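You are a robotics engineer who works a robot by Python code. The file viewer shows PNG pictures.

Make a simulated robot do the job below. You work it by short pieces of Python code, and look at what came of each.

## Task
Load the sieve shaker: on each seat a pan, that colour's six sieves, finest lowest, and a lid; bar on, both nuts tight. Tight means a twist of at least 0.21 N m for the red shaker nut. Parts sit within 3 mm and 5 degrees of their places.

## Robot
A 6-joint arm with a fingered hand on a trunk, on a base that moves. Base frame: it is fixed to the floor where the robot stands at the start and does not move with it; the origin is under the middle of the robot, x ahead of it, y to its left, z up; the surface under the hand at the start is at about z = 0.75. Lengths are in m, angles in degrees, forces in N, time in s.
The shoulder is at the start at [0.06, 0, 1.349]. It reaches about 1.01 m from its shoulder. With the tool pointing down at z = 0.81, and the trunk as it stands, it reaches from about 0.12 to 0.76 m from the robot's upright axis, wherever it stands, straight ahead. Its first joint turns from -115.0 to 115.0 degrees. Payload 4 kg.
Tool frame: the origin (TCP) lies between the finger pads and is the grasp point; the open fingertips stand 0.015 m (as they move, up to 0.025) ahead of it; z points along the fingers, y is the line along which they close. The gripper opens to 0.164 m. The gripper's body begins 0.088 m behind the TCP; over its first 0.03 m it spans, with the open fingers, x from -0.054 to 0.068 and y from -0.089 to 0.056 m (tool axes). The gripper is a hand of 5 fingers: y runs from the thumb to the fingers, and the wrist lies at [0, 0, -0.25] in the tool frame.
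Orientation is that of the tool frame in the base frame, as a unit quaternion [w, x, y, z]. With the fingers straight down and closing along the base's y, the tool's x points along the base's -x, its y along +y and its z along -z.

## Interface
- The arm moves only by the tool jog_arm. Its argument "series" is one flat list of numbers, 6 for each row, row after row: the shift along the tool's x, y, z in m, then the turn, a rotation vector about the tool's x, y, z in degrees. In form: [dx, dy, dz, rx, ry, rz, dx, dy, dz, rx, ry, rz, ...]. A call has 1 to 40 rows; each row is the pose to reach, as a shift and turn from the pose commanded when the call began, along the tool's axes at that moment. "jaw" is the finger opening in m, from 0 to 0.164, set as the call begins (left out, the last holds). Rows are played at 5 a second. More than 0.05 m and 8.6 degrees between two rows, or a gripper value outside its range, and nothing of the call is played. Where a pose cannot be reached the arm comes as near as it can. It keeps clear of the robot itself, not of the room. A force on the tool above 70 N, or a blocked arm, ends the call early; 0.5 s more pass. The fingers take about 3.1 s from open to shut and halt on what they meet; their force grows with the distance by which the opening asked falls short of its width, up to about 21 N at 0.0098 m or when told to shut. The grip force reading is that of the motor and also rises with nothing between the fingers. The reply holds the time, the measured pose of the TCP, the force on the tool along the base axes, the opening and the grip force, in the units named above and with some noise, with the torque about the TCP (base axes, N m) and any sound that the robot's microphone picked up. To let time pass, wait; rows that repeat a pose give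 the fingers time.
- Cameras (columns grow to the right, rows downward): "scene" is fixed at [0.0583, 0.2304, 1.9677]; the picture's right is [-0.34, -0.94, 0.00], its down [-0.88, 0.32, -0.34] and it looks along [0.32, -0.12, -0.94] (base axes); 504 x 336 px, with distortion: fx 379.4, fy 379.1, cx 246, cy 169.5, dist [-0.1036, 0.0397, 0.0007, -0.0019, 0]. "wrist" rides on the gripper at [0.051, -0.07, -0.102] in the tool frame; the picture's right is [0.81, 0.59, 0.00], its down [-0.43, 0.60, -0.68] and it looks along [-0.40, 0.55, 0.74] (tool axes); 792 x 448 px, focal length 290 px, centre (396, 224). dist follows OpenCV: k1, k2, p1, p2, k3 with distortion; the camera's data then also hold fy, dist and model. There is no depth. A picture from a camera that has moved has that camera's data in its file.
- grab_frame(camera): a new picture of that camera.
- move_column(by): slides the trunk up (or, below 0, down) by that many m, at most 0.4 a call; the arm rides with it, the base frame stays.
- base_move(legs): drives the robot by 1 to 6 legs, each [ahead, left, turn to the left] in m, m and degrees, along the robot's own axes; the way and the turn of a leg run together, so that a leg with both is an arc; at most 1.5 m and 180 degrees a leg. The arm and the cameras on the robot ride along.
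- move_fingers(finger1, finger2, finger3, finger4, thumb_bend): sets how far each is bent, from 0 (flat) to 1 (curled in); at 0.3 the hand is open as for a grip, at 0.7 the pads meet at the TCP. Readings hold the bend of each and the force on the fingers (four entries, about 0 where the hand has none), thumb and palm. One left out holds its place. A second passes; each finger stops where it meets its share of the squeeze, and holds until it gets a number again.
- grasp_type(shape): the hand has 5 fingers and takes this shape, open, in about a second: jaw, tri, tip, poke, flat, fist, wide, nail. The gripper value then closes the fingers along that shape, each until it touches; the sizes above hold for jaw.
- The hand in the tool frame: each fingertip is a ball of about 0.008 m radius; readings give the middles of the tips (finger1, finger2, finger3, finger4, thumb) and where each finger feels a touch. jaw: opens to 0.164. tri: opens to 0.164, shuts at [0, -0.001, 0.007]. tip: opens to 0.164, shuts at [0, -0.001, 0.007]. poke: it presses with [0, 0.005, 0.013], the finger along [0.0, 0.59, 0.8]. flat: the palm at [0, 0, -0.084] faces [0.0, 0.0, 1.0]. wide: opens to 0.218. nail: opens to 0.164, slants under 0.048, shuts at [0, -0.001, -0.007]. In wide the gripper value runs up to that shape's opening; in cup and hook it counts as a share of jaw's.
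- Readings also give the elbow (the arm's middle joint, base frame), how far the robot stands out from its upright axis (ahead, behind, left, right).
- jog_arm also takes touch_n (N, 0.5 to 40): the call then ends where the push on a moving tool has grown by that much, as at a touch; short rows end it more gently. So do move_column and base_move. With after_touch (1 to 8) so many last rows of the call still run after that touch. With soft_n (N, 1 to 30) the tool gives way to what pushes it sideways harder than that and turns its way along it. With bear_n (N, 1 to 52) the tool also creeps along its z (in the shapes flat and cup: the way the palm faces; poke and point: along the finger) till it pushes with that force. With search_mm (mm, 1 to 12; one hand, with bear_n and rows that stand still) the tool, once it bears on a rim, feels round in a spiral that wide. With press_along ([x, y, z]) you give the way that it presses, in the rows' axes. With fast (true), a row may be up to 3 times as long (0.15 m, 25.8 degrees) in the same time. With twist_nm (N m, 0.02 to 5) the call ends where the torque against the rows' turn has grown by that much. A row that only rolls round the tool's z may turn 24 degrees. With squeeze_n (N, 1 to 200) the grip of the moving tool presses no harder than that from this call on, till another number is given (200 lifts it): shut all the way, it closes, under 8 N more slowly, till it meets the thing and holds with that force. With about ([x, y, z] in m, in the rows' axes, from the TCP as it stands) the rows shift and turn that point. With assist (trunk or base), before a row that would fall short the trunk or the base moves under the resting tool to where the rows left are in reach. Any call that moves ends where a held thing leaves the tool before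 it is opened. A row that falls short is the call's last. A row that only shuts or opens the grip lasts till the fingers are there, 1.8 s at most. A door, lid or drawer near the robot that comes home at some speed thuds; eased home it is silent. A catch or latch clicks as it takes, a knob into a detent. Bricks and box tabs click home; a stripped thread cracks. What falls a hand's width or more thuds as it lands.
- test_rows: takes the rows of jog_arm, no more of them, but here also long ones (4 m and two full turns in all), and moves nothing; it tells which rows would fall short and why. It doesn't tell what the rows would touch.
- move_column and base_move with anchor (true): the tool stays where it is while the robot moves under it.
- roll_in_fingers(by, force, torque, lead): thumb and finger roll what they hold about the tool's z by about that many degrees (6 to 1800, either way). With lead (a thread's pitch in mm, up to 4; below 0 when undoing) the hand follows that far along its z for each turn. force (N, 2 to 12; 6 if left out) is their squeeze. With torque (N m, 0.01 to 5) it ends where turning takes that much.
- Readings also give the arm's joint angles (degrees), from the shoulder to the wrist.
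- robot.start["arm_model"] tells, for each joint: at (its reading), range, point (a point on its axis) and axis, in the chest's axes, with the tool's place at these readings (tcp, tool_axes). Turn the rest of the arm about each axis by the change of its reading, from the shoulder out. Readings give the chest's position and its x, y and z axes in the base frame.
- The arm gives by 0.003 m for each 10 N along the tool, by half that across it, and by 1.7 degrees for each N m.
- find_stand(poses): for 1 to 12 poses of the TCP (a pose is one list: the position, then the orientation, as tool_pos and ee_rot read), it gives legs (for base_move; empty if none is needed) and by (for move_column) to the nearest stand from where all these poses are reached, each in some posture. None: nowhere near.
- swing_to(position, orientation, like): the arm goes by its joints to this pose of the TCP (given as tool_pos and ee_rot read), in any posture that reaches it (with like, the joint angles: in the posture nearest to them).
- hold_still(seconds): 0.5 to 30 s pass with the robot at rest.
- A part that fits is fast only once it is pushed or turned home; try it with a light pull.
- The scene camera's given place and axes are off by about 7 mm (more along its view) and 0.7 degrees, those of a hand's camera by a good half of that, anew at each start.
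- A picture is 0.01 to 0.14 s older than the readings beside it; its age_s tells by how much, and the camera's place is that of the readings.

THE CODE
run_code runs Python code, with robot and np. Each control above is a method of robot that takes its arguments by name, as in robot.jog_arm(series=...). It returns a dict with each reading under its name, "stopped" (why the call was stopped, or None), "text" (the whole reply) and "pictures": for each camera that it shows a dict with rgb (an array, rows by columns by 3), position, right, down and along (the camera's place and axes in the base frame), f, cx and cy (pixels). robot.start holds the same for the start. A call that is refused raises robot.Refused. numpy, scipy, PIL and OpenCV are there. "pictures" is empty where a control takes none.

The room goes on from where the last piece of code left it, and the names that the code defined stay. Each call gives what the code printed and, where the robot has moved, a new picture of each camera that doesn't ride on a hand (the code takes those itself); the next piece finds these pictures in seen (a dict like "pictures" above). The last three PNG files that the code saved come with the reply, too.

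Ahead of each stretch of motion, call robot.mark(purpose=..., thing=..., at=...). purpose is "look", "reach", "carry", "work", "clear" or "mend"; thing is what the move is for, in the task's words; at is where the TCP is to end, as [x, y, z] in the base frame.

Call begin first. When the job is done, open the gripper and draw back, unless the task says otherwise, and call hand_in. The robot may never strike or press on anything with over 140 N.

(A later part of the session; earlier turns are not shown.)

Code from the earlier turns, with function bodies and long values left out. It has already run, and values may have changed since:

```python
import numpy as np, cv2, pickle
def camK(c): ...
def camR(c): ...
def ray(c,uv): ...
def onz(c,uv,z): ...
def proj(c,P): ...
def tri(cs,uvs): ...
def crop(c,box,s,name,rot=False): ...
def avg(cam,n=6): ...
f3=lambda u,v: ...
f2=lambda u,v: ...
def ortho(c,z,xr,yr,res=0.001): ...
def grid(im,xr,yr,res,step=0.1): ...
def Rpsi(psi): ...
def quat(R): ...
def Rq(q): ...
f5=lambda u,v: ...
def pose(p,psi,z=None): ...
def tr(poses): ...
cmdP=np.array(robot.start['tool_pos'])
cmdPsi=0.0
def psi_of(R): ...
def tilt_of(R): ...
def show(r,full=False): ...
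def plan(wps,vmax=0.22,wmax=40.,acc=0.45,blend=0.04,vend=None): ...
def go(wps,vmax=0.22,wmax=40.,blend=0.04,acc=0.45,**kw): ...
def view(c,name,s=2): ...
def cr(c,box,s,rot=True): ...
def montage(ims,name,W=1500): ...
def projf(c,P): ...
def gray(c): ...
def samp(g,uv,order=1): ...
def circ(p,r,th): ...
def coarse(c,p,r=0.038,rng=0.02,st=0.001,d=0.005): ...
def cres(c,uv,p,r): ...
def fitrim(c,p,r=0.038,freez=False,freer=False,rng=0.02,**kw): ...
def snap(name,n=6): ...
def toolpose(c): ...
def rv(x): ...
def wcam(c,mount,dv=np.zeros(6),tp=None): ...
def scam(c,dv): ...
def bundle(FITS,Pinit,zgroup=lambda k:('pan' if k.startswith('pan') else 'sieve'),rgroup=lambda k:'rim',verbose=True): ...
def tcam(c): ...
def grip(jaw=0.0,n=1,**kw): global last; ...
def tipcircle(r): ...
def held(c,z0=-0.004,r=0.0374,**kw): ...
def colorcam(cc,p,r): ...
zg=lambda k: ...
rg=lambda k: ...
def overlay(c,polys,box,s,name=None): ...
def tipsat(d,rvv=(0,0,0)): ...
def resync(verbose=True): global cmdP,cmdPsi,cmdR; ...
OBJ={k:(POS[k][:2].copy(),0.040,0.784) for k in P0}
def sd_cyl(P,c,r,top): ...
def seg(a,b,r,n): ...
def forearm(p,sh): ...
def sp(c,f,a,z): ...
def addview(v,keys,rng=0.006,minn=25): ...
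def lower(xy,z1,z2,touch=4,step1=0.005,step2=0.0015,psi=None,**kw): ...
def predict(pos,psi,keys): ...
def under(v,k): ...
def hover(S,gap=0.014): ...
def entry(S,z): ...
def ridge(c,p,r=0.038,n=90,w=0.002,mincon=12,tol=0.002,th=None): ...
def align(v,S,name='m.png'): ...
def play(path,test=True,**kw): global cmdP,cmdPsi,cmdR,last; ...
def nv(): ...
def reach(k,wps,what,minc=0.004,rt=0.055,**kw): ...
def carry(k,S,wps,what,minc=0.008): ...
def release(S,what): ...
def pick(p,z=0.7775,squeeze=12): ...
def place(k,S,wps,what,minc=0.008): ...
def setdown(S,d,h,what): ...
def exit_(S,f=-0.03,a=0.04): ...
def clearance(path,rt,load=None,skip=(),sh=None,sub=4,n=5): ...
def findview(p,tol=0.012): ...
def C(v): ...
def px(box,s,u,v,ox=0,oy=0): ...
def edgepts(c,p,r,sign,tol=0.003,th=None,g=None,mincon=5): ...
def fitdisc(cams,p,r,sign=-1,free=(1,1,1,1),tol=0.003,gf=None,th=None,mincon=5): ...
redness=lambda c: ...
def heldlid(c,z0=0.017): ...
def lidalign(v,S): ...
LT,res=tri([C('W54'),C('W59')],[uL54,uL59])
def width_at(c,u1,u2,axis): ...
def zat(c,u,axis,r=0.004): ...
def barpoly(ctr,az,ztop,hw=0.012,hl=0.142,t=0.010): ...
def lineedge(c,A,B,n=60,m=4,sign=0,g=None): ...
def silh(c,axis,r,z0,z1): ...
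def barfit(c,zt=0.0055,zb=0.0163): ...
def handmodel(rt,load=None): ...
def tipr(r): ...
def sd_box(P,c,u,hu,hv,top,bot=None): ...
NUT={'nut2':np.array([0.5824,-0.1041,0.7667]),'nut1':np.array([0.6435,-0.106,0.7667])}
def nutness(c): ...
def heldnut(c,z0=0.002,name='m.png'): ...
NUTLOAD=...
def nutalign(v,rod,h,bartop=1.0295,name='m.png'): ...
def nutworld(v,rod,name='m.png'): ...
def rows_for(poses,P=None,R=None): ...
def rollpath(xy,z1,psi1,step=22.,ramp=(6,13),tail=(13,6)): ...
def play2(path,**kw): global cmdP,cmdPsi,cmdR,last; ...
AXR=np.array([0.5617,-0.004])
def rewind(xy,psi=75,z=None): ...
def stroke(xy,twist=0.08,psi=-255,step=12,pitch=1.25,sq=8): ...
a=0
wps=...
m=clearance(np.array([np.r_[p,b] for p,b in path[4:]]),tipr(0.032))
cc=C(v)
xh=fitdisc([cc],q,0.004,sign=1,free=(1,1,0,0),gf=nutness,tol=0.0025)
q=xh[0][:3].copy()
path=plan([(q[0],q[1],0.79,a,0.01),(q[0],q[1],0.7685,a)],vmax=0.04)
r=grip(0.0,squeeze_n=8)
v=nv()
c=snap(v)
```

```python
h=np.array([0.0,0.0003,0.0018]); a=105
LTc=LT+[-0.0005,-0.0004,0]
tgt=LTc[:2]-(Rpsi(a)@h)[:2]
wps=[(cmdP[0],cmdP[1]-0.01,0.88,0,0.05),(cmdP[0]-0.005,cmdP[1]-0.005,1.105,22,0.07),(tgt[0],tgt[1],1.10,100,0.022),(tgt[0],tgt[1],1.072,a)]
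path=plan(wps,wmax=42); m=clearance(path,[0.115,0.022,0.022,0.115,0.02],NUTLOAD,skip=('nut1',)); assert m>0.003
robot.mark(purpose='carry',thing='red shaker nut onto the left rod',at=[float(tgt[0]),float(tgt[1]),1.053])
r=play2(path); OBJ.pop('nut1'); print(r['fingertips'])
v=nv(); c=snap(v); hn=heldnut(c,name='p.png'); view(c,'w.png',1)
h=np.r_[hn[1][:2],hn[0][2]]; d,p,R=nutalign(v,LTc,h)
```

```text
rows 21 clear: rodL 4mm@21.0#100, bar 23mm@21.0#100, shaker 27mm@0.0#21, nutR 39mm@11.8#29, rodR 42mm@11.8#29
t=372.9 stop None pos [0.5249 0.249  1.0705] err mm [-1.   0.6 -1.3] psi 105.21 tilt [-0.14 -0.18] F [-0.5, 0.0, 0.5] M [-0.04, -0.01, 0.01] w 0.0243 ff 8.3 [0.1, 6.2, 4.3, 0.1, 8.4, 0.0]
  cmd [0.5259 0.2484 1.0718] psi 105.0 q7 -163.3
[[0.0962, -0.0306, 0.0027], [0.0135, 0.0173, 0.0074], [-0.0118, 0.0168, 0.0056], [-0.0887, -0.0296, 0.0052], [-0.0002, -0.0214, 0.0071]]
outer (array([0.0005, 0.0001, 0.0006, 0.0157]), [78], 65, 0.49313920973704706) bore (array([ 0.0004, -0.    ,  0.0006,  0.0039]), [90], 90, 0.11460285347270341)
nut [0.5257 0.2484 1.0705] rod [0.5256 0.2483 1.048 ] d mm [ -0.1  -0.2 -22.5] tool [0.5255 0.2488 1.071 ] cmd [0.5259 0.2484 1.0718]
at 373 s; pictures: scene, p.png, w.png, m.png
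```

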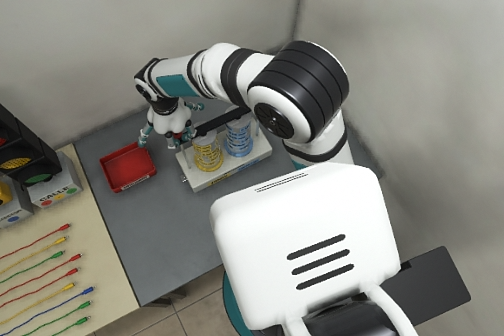

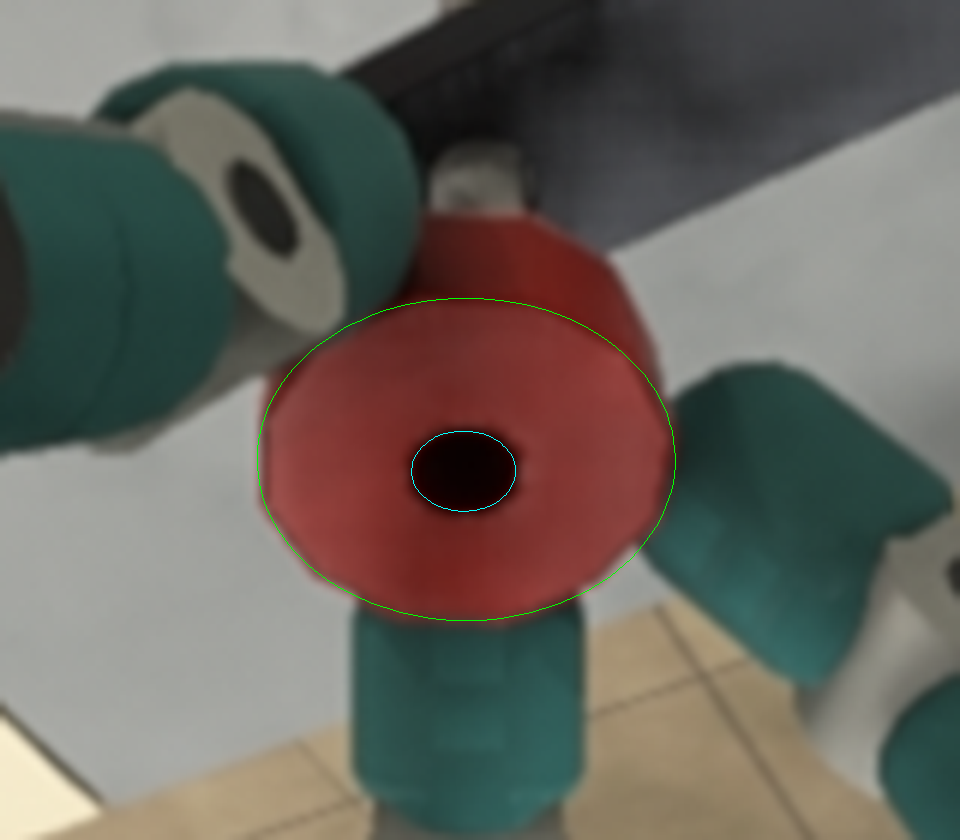

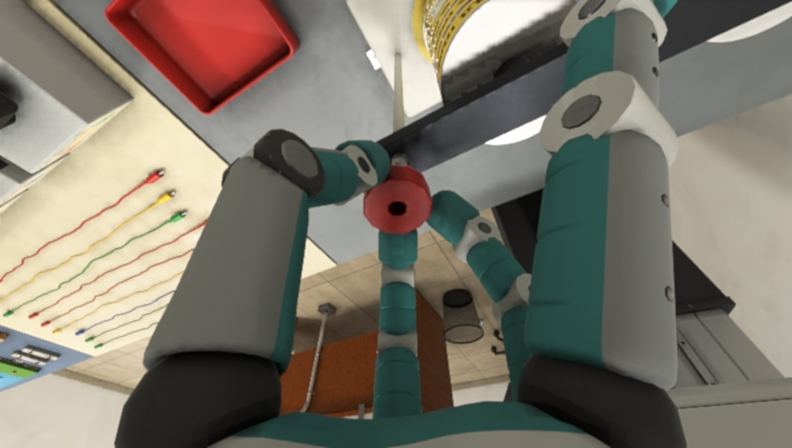

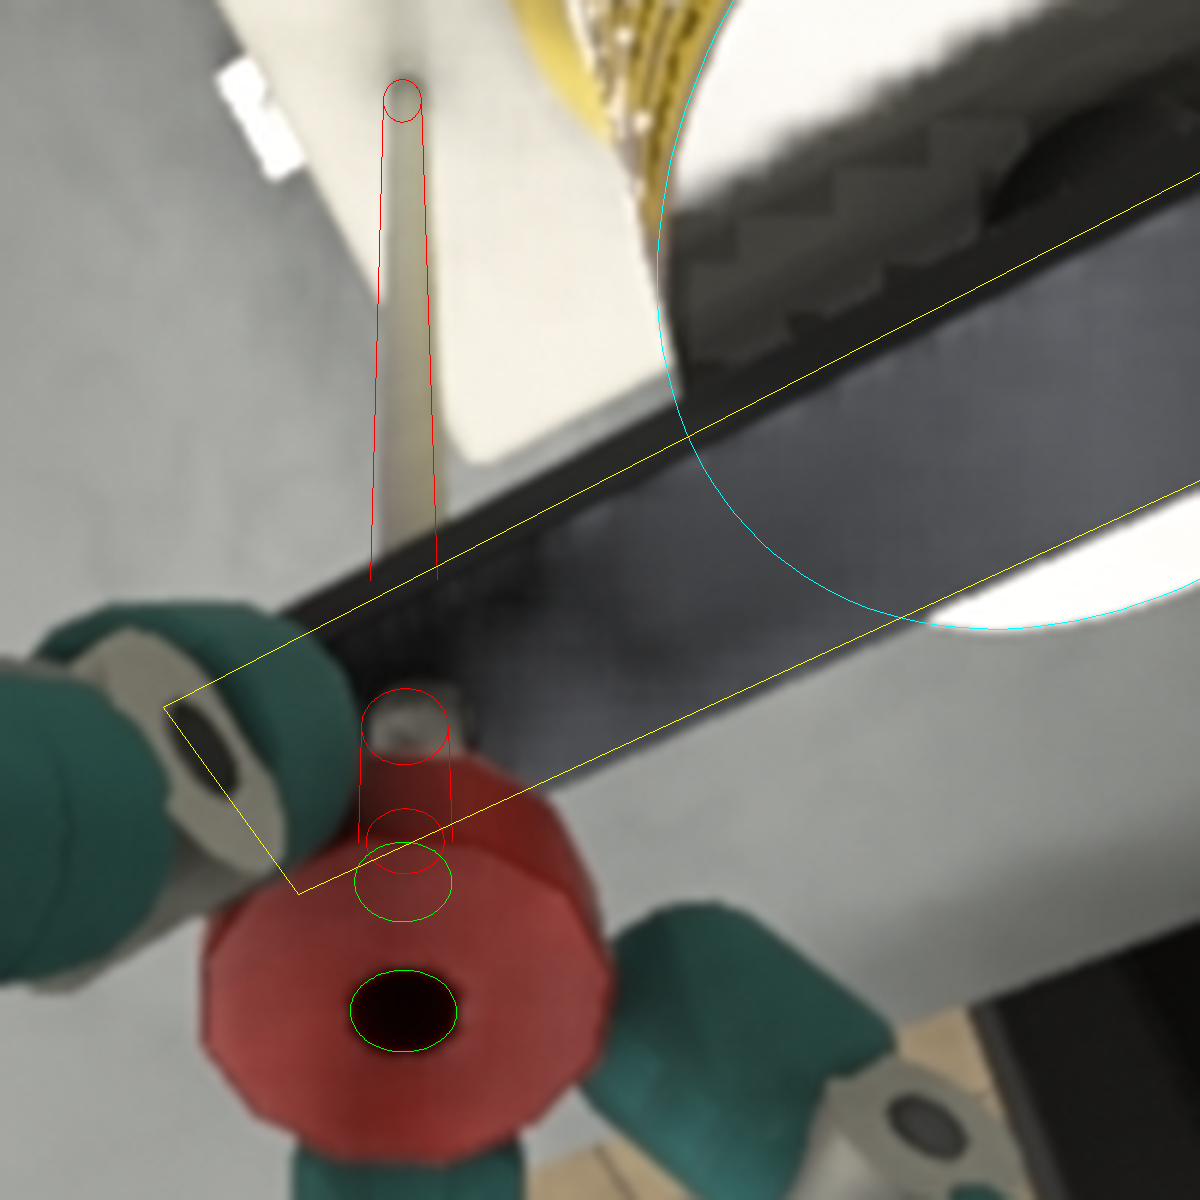

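```python
dxy=np.array([0.0006,-0.0013]); xy=cmdP[:2]+dxy; z0=cmdP[2]
path=[(np.r_[cmdP[:2]+0.6*dxy,z0-0.001],a),(np.r_[xy,z0-0.002],a)]+[(np.r_[xy,z],a) for z in np.arange(z0-0.003,1.0485,-0.001)]
r=play2(path,touch_n=3.5); print(r['stopped'],r['fingertips'])
v=nv(); c=snap(v); hn=heldnut(c,name='p.png'); view(c,'w.png',1)
```

```text
t=377.4 stop stopped in row 20: the force on the tool changed by as much as was asked; the commanded pose now lies on the row's line, as far along as the tool got pos [0.5252 0.2472 1.0531] err mm [-1.2  0.1 -1.2] psi 105.11 tilt [-0.07 -0.09] F [1.3, -1.8, 0.0] M [-0.05, -0.03, -0.02] w 0.0245 ff 7.8 [0.1, 7.6, 3.2, 0.0, 9.0, 0.0]
  cmd [0.5264 0.2471 1.0543] psi 105.0 q7 -163.3
stopped in row 20: the force on the tool changed by as much as was asked; the commanded pose now lies on the row's line, as far along as the tool got [[0.0962, -0.0306, 0.0027], [0.0121, 0.0164, 0.0065], [-0.0118, 0.0168, 0.0056], [-0.0887, -0.0296, 0.0052], [-0.0002, -0.0214, 0.0071]]
outer (array([0.0002, 0.0004, 0.0011, 0.0157]), [81], 72, 0.40646557368930747) bore (array([-0.    ,  0.0003,  0.0011,  0.0041]), [90], 90, 0.14127376004472816)
at 377 s; pictures: scene, p.png, w.png
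```

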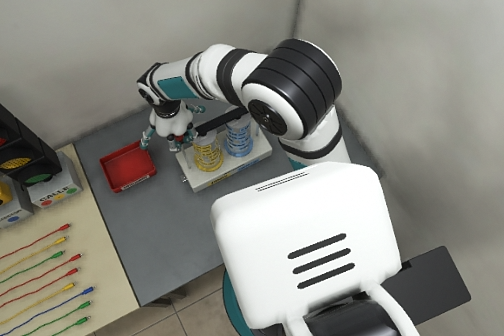

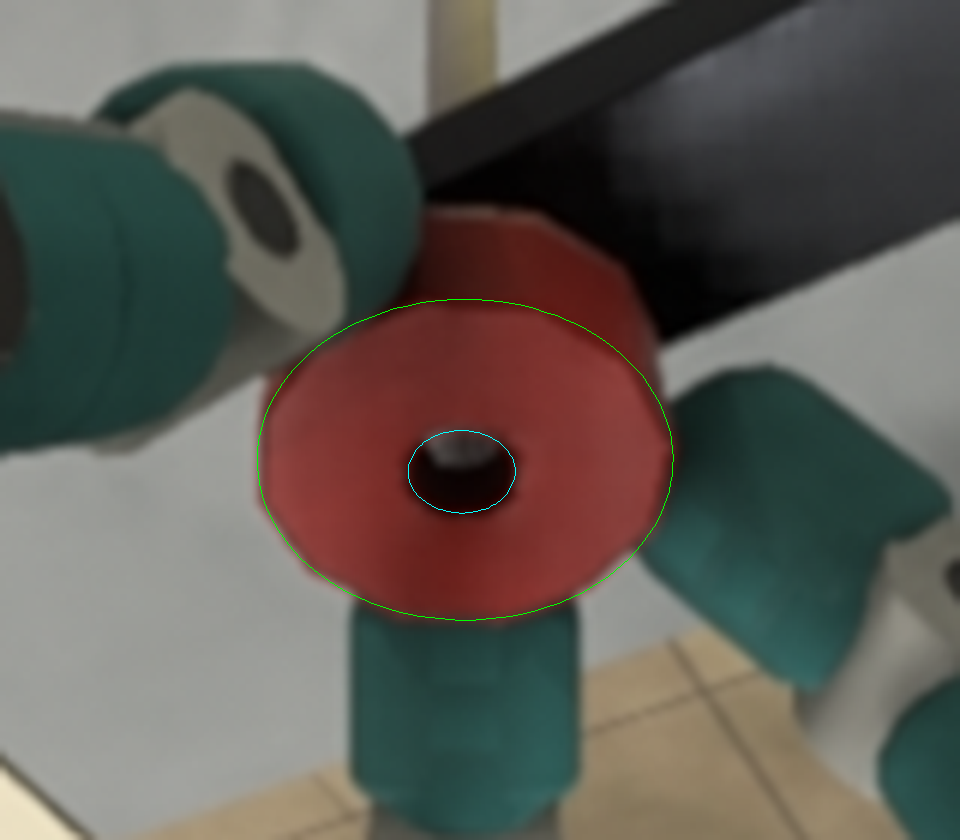

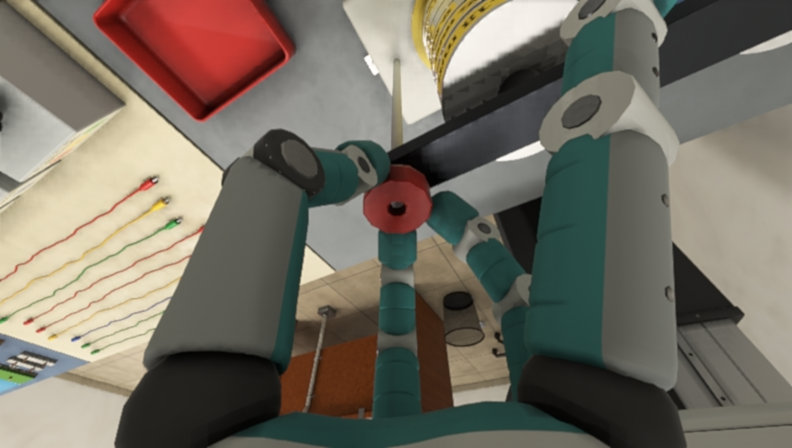

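```python
AXL=np.array([0.5259,0.247])
robot.mark(purpose='work',thing='screw down the red shaker nut on the left rod',at=[float(AXL[0]),float(AXL[1]),1.048])
p0=cmdPsi; path=rollpath(AXL,cmdP[2]-0.0022,-223,step=16,ramp=(4,9),tail=(10,5))
r=play2(path,twist_nm=0.1); print('turned',p0-cmdPsi,r['stopped'])
v=nv(); c=snap(v); view(c,'w.png',1); nutworld(v,np.r_[AXL,0])
```

```text
t=382.3 stop None pos [0.5255 0.2478 1.0519] err mm [-0.4  0.7 -0.1] psi 136.93 tilt [-0.24  0.34] F [3.8, 1.3, 0.3] M [0.03, -0.05, 0.0] w 0.0241 ff 7.7 [0.0, 6.3, 3.1, 0.0, 10.5, 0.1]
  cmd [0.5259 0.2471 1.052 ] psi -223.0 q7 164.3
turned 327.9769154120759 None
nut top by axis [0.5259 0.2469 1.0509] by size [0.5259 0.2466 1.051 ] tool [0.5259 0.2469 1.0523]
at 382 s; pictures: scene, w.png, m.png
```

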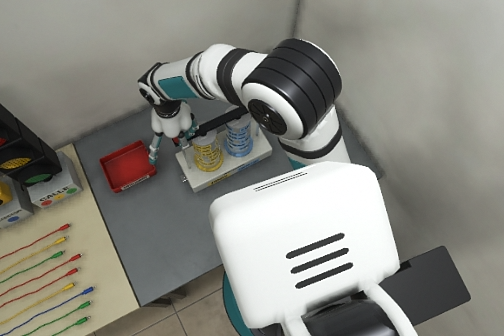

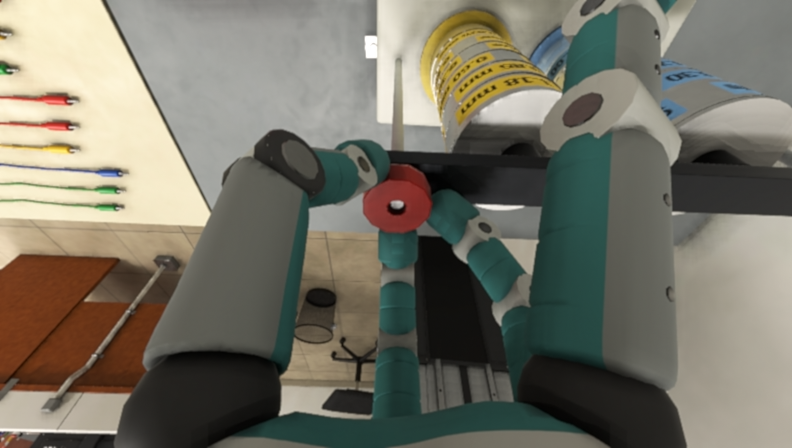

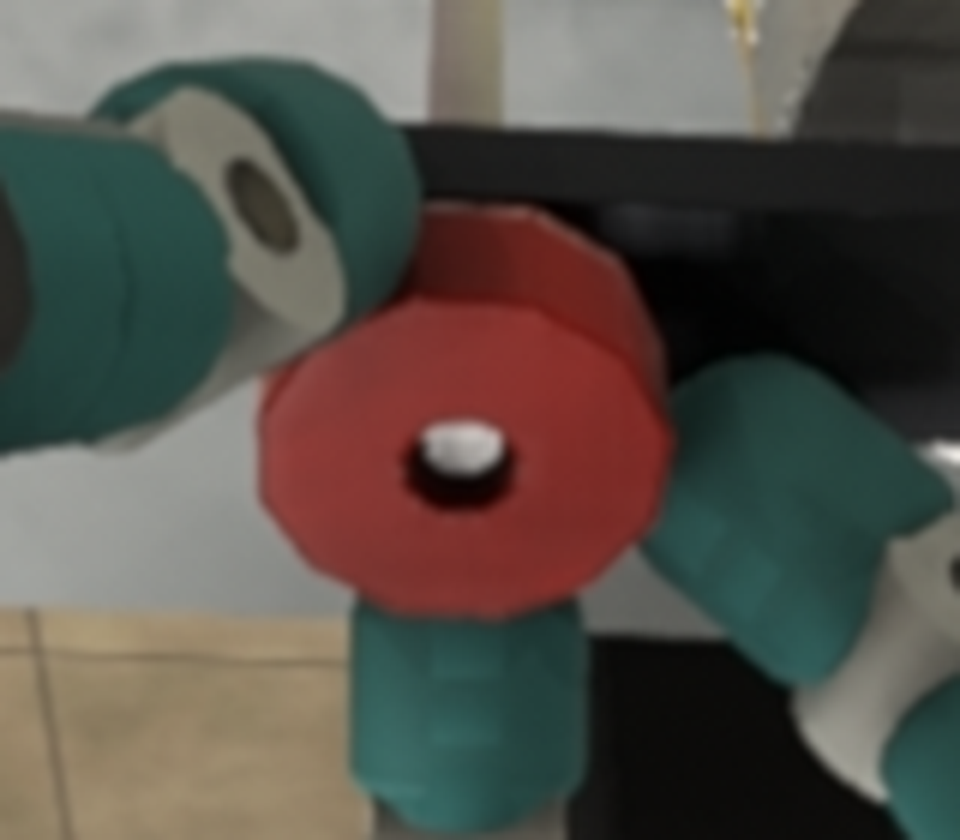

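```python
robot.mark(purpose="work",thing="screw down the red shaker nut on the left rod",at=[0.5259,0.247,1.051])
r=rewind(AXL,psi=105)
v=nv(); c=snap(v); view(c,'w.png',1); nutworld(v,np.r_[AXL,0])
r=stroke(AXL,psi=-223,twist=0.08,step=14)
```

```text
t=383.8 stop None pos [0.5257 0.2462 1.0528] err mm [-0.2 -0.9  0.8] psi 137.18 tilt [-0.28  0.23] F [-0.5, 0.6, 0.2] M [-0.01, 0.01, 0.01] w 0.0427 ff 0.0 [0.0, 0.0, 0.1, 0.0, 0.0, 0.0]
t=387.9 stop None pos [0.5254 0.2469 1.0519] err mm [-0.6 -0.1 -0.1] psi 105.11 tilt [ 0.09 -0.07] F [0.1, 0.1, -0.6] M [-0.01, -0.01, 0.0] w 0.0424 ff 0.1 [0.0, 0.0, 0.1, 0.0, 0.1, 0.1]
  cmd [0.526 0.247 1.052] psi 105.0 q7 -163.3
nut top by axis [0.5258 0.2466 1.0524] by size [0.5246 0.247  1.0508] tool [0.5257 0.2474 1.0522]
t=389.4 stop None pos [0.525  0.2465 1.0518] err mm [-1.  -0.5 -0.2] psi 104.79 tilt [-0.07 -0.09] F [-1.2, -0.4, 0.6] M [0.0, 0.01, -0.02] w 0.0254 ff 7.9 [0.1, 4.6, 5.1, 0.0, 6.1, 0.0]
t=395.4 stop None pos [0.5265 0.2465 1.0518] err mm [ 0.5 -0.5  0.9] psi 137.18 tilt [-0.28  0.23] F [0.5, -0.4, 0.6] M [-0.01, -0.02, 0.02] w 0.0264 ff 8.5 [0.1, 4.9, 5.0, 0.0, 6.4, 0.1]
  cmd [0.526  0.247  1.0509] psi -223.0 q7 164.1
turned 328 None
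at 395 s; pictures: scene, w.png, m.png
```

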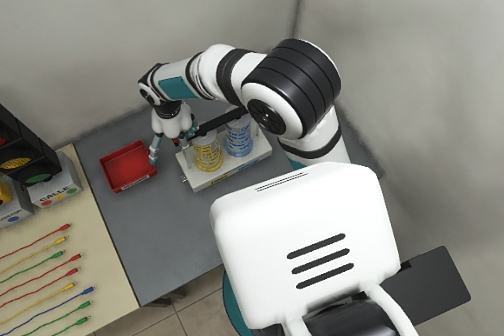

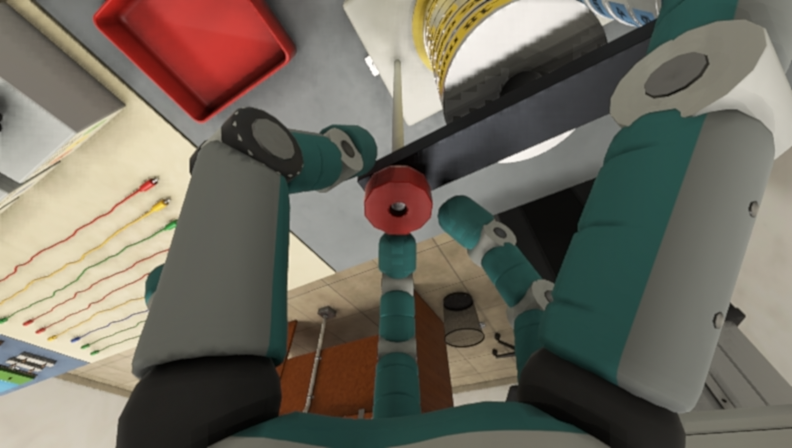

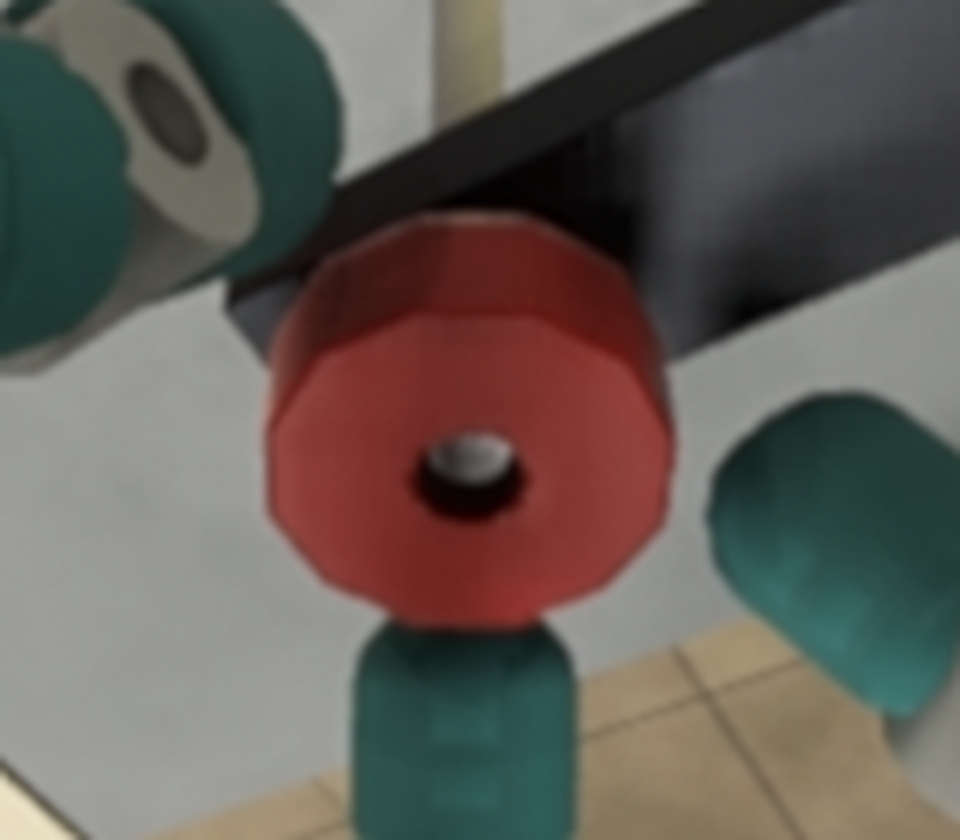

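```python
for k in range(2):
    r=rewind(AXL,psi=105)
    v=nv(); c=snap(v); nutworld(v,np.r_[AXL,0])
    r=stroke(AXL,psi=-223,twist=0.08,step=14)
    if r['stopped']: break
```

```text
t=397.5 stop None pos [0.5257 0.2453 1.0515] err mm [-0.3 -1.7  0.6] psi 137.18 tilt [-0.28  0.23] F [0.1, -0.3, -0.1] M [-0.02, 0.02, 0.03] w 0.043 ff 0.0 [0.0, 0.0, 0.1, 0.0, 0.1, 0.0]
t=401.7 stop None pos [0.5253 0.2472 1.0504] err mm [-0.6  0.3 -0.5] psi 104.95 tilt [-0.11  0.23] F [0.4, 0.2, 0.8] M [0.0, 0.03, -0.01] w 0.043 ff 0.1 [0.1, 0.0, 0.0, 0.0, 0.0, 0.1]
  cmd [0.5259 0.2469 1.0509] psi 105.0 q7 -163.9
nut top by axis [0.5261 0.2474 1.0497] by size [0.526  0.2474 1.0495] tool [0.5258 0.2471 1.0506]
t=403.2 stop None pos [0.5256 0.2471 1.0502] err mm [-0.3  0.2 -0.7] psi 104.86 tilt [-0.11  0.23] F [-0.9, 0.3, 0.3] M [-0.01, 0.02, -0.02] w 0.0245 ff 8.0 [0.0, 4.4, 6.5, 0.0, 8.5, 0.0]
t=408.8 stop None pos [0.5265 0.246  1.0492] err mm [ 0.8 -1.  -0.7] psi 137.18 tilt [-0.13 -0.32] F [-0.1, -1.5, 0.2] M [-0.01, -0.02, 0.02] w 0.024 ff 8.5 [0.0, 4.4, 5.9, 0.1, 7.8, 0.0]
  cmd [0.5257 0.247  1.0499] psi -223.0 q7 164.8
turned 328 None
t=410.5 stop None pos [0.5263 0.2465 1.0492] err mm [ 0.6 -0.5 -0.7] psi 137.29 tilt [-0.08 -0.21] F [0.3, 0.5, 0.1] M [0.03, -0.02, 0.01] w 0.042 ff 0.0 [0.0, 0.0, 0.0, 0.1, 0.0, 0.1]
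t=414.6 stop None pos [0.5268 0.2458 1.0497] err mm [ 1.  -1.3 -0.2] psi 104.86 tilt [ 0. -0.] F [0.0, 0.6, -0.7] M [-0.04, 0.04, -0.02] w 0.0428 ff 0.1 [0.0, 0.0, 0.0, 0.1, 0.1, 0.0]
  cmd [0.5258 0.2471 1.0499] psi 105.0 q7 -163.5
nut top by axis [0.5259 0.2471 1.0485] by size [0.5257 0.2472 1.0481] tool [0.5262 0.2466 1.05  ]
t=416.1 stop None pos [0.5273 0.2458 1.0494] err mm [ 1.5 -1.3 -0.5] psi 104.86 tilt [-0.07 -0.09] F [1.3, -1.2, 0.2] M [-0.03, 0.01, -0.03] w 0.0277 ff 8.0 [0.1, 4.6, 3.9, 0.0, 7.9, 0.0]
t=421.7 stop None pos [0.527  0.2466 1.0489] err mm [ 1.1 -0.4  0.2] psi 136.93 tilt [ 0.17 -0.19] F [1.3, -2.1, -0.3] M [-0.02, 0.01, 0.06] w 0.0282 ff 8.1 [0.1, 3.8, 4.7, 0.0, 6.5, 0.0]
  cmd [0.5259 0.247  1.0487] psi -223.0 q7 164.9
turned 328 None
at 422 s; pictures: scene, m.png
```

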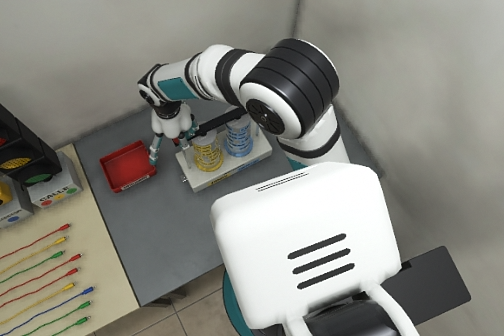

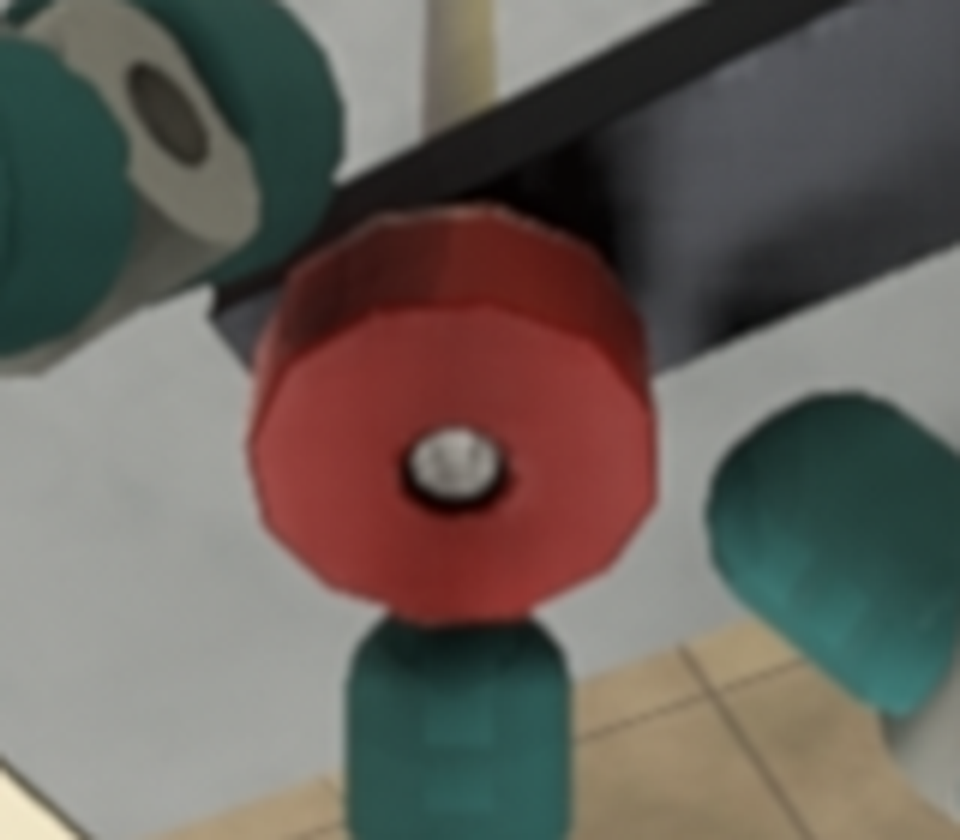

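```python
r=rewind(AXL,psi=105)
v=nv(); c=snap(v); view(c,'w.png',1); nutworld(v,np.r_[AXL,0])
r=stroke(AXL,psi=-223,twist=0.09,step=10,sq=10)
print(r['text'])
```

```text
t=423.2 stop None pos [0.5261 0.2473 1.0486] err mm [ 0.2  0.3 -0.1] psi 137.18 tilt [-0.04 -0.11] F [0.6, 0.6, 0.5] M [-0.03, -0.03, -0.01] w 0.0425 ff 0.1 [0.0, 0.0, 0.0, 0.0, 0.1, 0.0]
t=427.2 stop None pos [0.5252 0.2476 1.0479] err mm [-0.8  0.6 -0.9] psi 105.37 tilt [-0.18  0.14] F [0.3, 0.3, -0.3] M [0.0, 0.02, 0.0] w 0.0426 ff 0.0 [0.0, 0.0, 0.0, 0.0, 0.0, 0.0]
  cmd [0.526  0.247  1.0488] psi 105.0 q7 -164.0
nut top by axis [0.5257 0.2464 1.0484] by size [0.5254 0.2466 1.0476] tool [0.5253 0.2469 1.0487]
t=428.3 stop None pos [0.525  0.2476 1.0481] err mm [-1.   0.6 -0.7] psi 105.21 tilt [-0.09  0.07] F [-1.6, 1.5, -0.5] M [0.04, 0.01, -0.03] w 0.0292 ff 5.6 [0.0, 0.2, 1.4, 0.0, 0.5, 0.0]
t=432.9 stop stopped in row 19: the torque grew by the amount asked; the commanded pose is now the measured one pos [0.5262 0.2479 1.0477] err mm [ 0.5  0.5 -0.3] psi -68.65 tilt [-0.22 -0.12] F [2.8, 0.2, 0.0] M [0.02, -0.06, 0.08] w 0.0282 ff 10.3 [0.0, 5.5, 5.7, 0.0, 8.2, 0.0]
  cmd [0.5257 0.2474 1.048 ] psi -68.6 q7 10.6
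turned 174 stopped in row 19: the torque grew by the amount asked; the commanded pose is now the measured one
clock: 432.9
tool_pos: [0.5262, 0.2479, 1.0477]
ee_rot: [-0.001, 0.564, 0.826, -0.002]
contact_force: [2.8, 0.2, 0.0]
moment: [0.02, -0.06, 0.08]
width: 0.0282
finger_force: 10.3
shape: tip
bend: [0.27, 0.64, 0.64, 0.27, 0.63]
finger forces: [0.0, 5.5, 5.7, 0.0, 8.2, 0.0]
fingertips: [[0.0885, -0.029, 0.0049], [0.0114, 0.0185, 0.0063], [-0.0131, 0.0178, 0.0063], [-0.0885, -0.0298, 0.0046], [-0.0006, -0.0212, 0.0057]]
touch: [-, [0.0096, 0.0129, 0.0055], [-0.0099, 0.012, 0.0059], -, [0.0013, -0.0153, 0.0062]]
joint angles: [-31.8, 21.8, 0.0, 116.1, -0.1, 42.3, 10.6]
elbow: [0.2691, 0.0847, 1.572]
joints allow a turn about the tool's z of: [160.0, -180.0]
trunk travel left (down, up): [-0.788, 0.202]
robot x, y, heading: [0.0707, 0.0031, 0.0]
stands out: [0.523, 0.329, 0.333, 0.308]
chest position: [0.0696, 0.0026, 1.2589]
chest axes: [[1.0, 0.0001, -0.0013], [-0.0001, 1.0, -0.0018], [0.0013, 0.0018, 1.0]]
stopped in row 19: the torque grew by the amount asked; the commanded pose is now the measured one
at 433 s; pictures: scene, w.png, m.png
```

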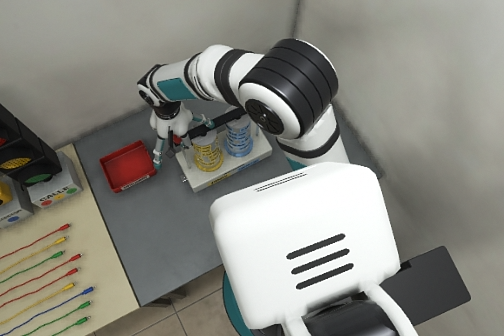

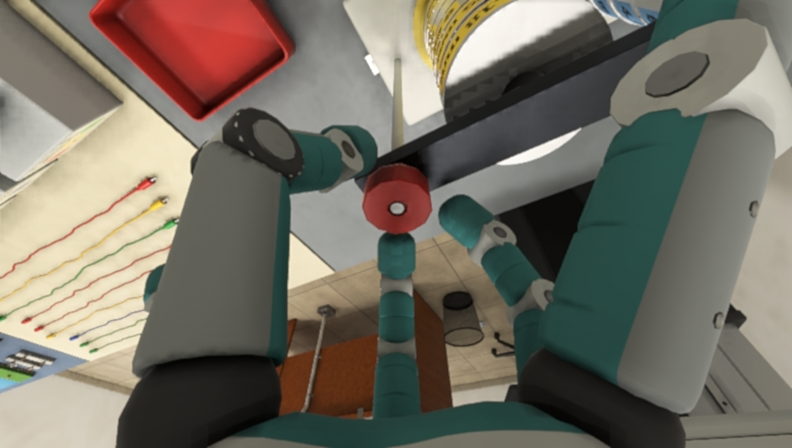

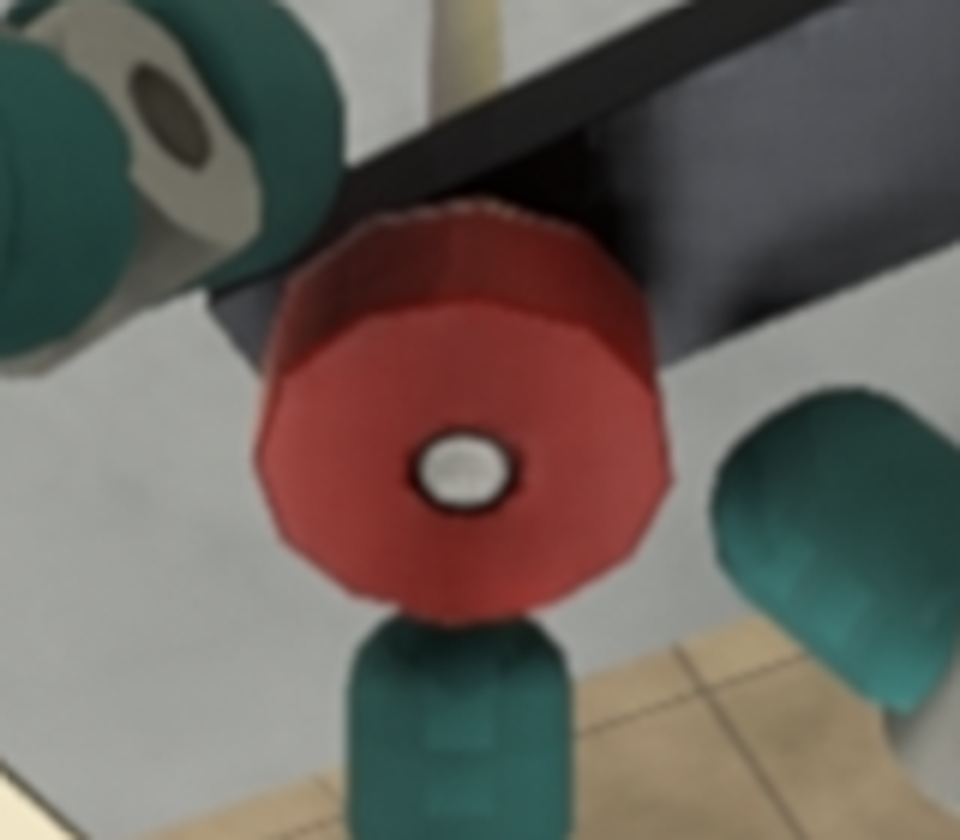

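```python
v0=nv(); c0=snap(v0)
robot.mark(purpose="work",thing="tighten the red shaker nut on the left rod",at=[0.5259,0.247,1.048])
r=grip(0.0,n=3,squeeze_n=18); print(r['text'])
resync(False)
def tight(twist,deg=70,step=2.,pitch=1.25):
    p0=cmdPsi; n=int(deg/step)
    path=[(np.r_[cmdP[:2],cmdP[2]-pitch*1e-3*step*(i+1)/360],cmdPsi-step*(i+1)) for i in range(n)]
    r=play2(path,twist_nm=twist); print('turned %.1f'%(p0-cmdPsi),r['stopped']); return r
```

```text
t=433.6 stop None pos [0.5262 0.2478 1.0473] err mm [ 0.5  0.4 -0.7] psi -68.56 tilt [-0.13 -0.19] F [0.8, 0.4, -0.7] M [0.02, -0.05, 0.08] w 0.0284 ff 17.9 [0.0, 10.0, 9.3, 0.1, 15.4, 0.1]
clock: 433.6
tool_pos: [0.5262, 0.2478, 1.0473]
ee_rot: [0.0, 0.563, 0.826, -0.002]
contact_force: [0.8, 0.4, -0.7]
mean force: [1.89, -0.31, 0.31]
moment: [0.02, -0.05, 0.08]
width: 0.0284
finger_force: 17.9
shape: tip
bend: [0.27, 0.64, 0.64, 0.26, 0.63]
finger forces: [0.0, 10.0, 9.3, 0.1, 15.4, 0.1]
fingertips: [[0.0885, -0.029, 0.0049], [0.0114, 0.0185, 0.0063], [-0.0121, 0.0161, 0.0054], [-0.0893, -0.0307, 0.0047], [0.0001, -0.02, 0.0064]]
touch: [-, [0.0085, 0.0125, 0.0056], [-0.0089, 0.0111, 0.0058], -, [0.0013, -0.0155, 0.0056]]
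joint angles: [-31.8, 21.8, 0.0, 116.1, -0.1, 42.3, 10.5]
elbow: [0.2691, 0.0847, 1.572]
joints allow a turn about the tool's z of: [160.0, -180.0]
trunk travel left (down, up): [-0.788, 0.202]
robot x, y, heading: [0.0708, 0.0031, 0.0]
stands out: [0.523, 0.329, 0.332, 0.308]
chest position: [0.0697, 0.0025, 1.2589]
chest axes: [[1.0, 0.0, -0.0014], [-0.0001, 1.0, -0.0018], [0.0014, 0.0018, 1.0]]
at 434 s; pictures: scene
```

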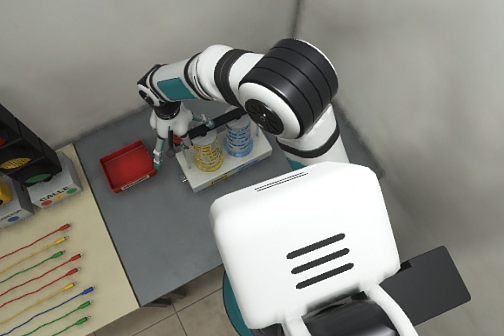

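```python
v0=nv(); c0=snap(v0); view(c0,'w0.png',1)
r=tight(0.19,deg=78,step=2.)
print(r['text'])
v1=nv(); c1=snap(v1); view(c1,'w1.png',1)
```

```text
t=441.8 stop None pos [0.5254 0.2478 1.0478] err mm [-0.3  0.3  0.1] psi -146.39 tilt [-0.33 -0.1 ] F [0.2, -2.0, 0.0] M [0.01, 0.0, 0.15] w 0.0283 ff 18.2 [0.0, 8.7, 9.4, 0.1, 17.2, 0.0]
  cmd [0.5257 0.2475 1.0477] psi -146.6 q7 88.0
turned 78.0 None
clock: 441.8
tool_pos: [0.5254, 0.2478, 1.0478]
ee_rot: [0.0, 0.957, 0.289, -0.003]
contact_force: [0.2, -2.0, 0.0]
moment: [0.01, 0.0, 0.15]
width: 0.0283
finger_force: 18.2
shape: tip
bend: [0.28, 0.64, 0.64, 0.27, 0.63]
finger forces: [0.0, 8.7, 9.4, 0.1, 17.2, 0.0]
fingertips: [[0.0885, -0.029, 0.0049], [0.0114, 0.0185, 0.0063], [-0.0121, 0.0161, 0.0054], [-0.089, -0.029, 0.0045], [0.0001, -0.02, 0.0064]]
touch: [-, [0.0096, 0.0122, 0.0065], [-0.0086, 0.0115, 0.0062], -, [0.0011, -0.0164, 0.0055]]
joint angles: [-31.7, 21.9, 0.0, 116.0, 0.1, 42.3, 88.0]
elbow: [0.2746, 0.0872, 1.5732]
joints allow a turn about the tool's z of: [80.0, -260.0]
trunk travel left (down, up): [-0.788, 0.202]
robot x, y, heading: [0.0707, 0.0031, 0.0]
stands out: [0.528, 0.329, 0.365, 0.308]
chest position: [0.0692, 0.0023, 1.2589]
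chest axes: [[1.0, 0.0001, -0.001], [-0.0001, 1.0, -0.0016], [0.001, 0.0016, 1.0]]
at 442 s; pictures: scene, w0.png, w1.png
```

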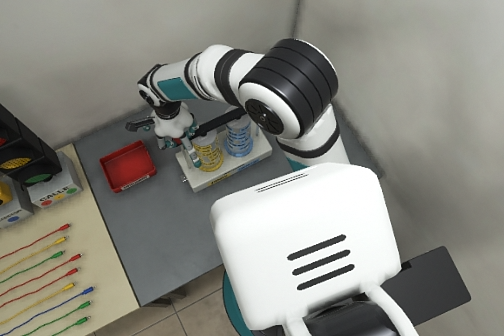

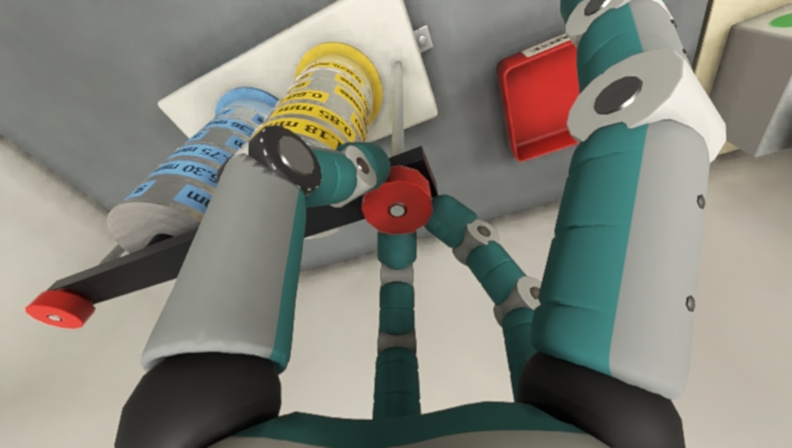

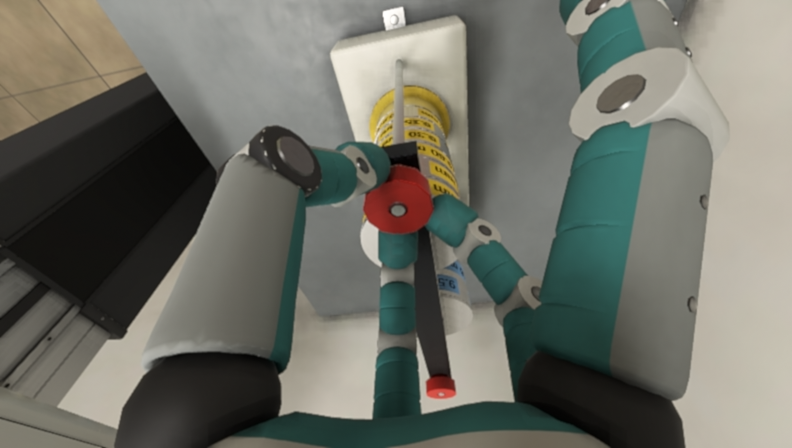

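```python
from PIL import Image
def big(c,box,s=8):
    a=c['rgb'] if isinstance(c,dict) else c.rgb
    return Image.fromarray(np.asarray(a).astype(np.uint8)).crop(box).resize(((box[2]-box[0])*s,(box[3]-box[1])*s),Image.BICUBIC)
print(type(v0),type(c0), list(v0.keys()) if isinstance(v0,dict) else None)
A=Image.open('w0.png').crop((345,135,465,255)).resize((720,720),Image.BICUBIC)
B=Image.open('w1.png').crop((345,135,465,255)).resize((720,720),Image.BICUBIC)
M=Image.new('RGB',(1440,720)); M.paste(A,(0,0)); M.paste(B,(720,0)); M.save('m.png')
```

```text
<class 'str'> <class 'dict'> None
at 442 s; pictures: m.png
```

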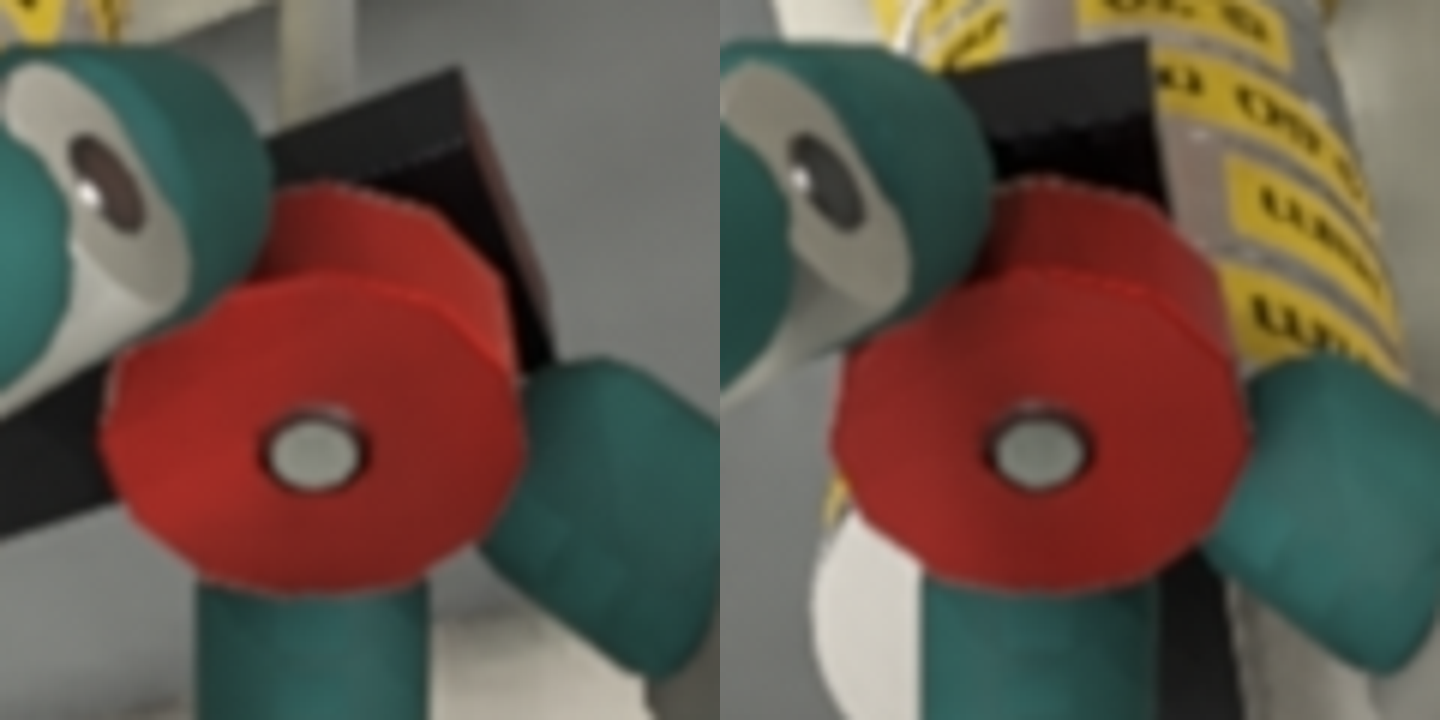

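```python
r=tight(0.14,deg=78,step=3.)
print(r['text'])
v1=nv(); c1=snap(v1); view(c1,'w0.png',1)
A=Image.open('w1.png').crop((345,135,465,255)).resize((720,720),Image.BICUBIC)
B=Image.open('w0.png').crop((345,135,465,255)).resize((720,720),Image.BICUBIC)
M=Image.new('RGB',(1440,720)); M.paste(A,(0,0)); M.paste(B,(720,0)); M.save('m.png')
```

```text
t=446.9 stop stopped in row 20: the torque grew by the amount asked; the commanded pose is now the measured one pos [0.5253 0.2469 1.0466] err mm [-0.9 -0.3 -0.3] psi 158.10 tilt [ 0.09 -0.13] F [1.1, -2.5, 0.7] M [0.0, 0.06, 0.27] w 0.0289 ff 17.8 [0.1, 6.6, 13.9, 0.1, 14.9, 0.0]
  cmd [0.5262 0.2472 1.0469] psi -202.3 q7 143.8
turned 55.7 stopped in row 20: the torque grew by the amount asked; the commanded pose is now the measured one
clock: 446.9
tool_pos: [0.5253, 0.2469, 1.0466]
ee_rot: [0.001, 0.982, -0.19, 0.001]
contact_force: [1.1, -2.5, 0.7]
moment: [0.0, 0.06, 0.27]
width: 0.0289
finger_force: 17.8
shape: tip
bend: [0.28, 0.65, 0.64, 0.27, 0.63]
finger forces: [0.1, 6.6, 13.9, 0.1, 14.9, 0.0]
fingertips: [[0.0885, -0.029, 0.0049], [0.0121, 0.0148, 0.0053], [-0.01, 0.0184, 0.0062], [-0.089, -0.029, 0.0045], [0.0001, -0.02, 0.0064]]
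touch: [-, [0.0089, 0.0115, 0.0049], [-0.0094, 0.0133, 0.0068], -, [-0.0005, -0.0153, 0.0058]]
joint angles: [-31.8, 21.8, 0.0, 116.2, -0.2, 42.0, 143.8]
elbow: [0.2699, 0.0884, 1.5737]
joints allow a turn about the tool's z of: [20.0, -310.0]
trunk travel left (down, up): [-0.788, 0.202]
robot x, y, heading: [0.0707, 0.0031, 0.0]
stands out: [0.561, 0.329, 0.319, 0.308]
chest position: [0.0696, 0.0021, 1.2589]
chest axes: [[1.0, 0.0001, -0.0014], [-0.0001, 1.0, -0.0015], [0.0014, 0.0015, 1.0]]
stopped in row 20: the torque grew by the amount asked; the commanded pose is now the measured one
at 447 s; pictures: scene, w0.png, m.png
```

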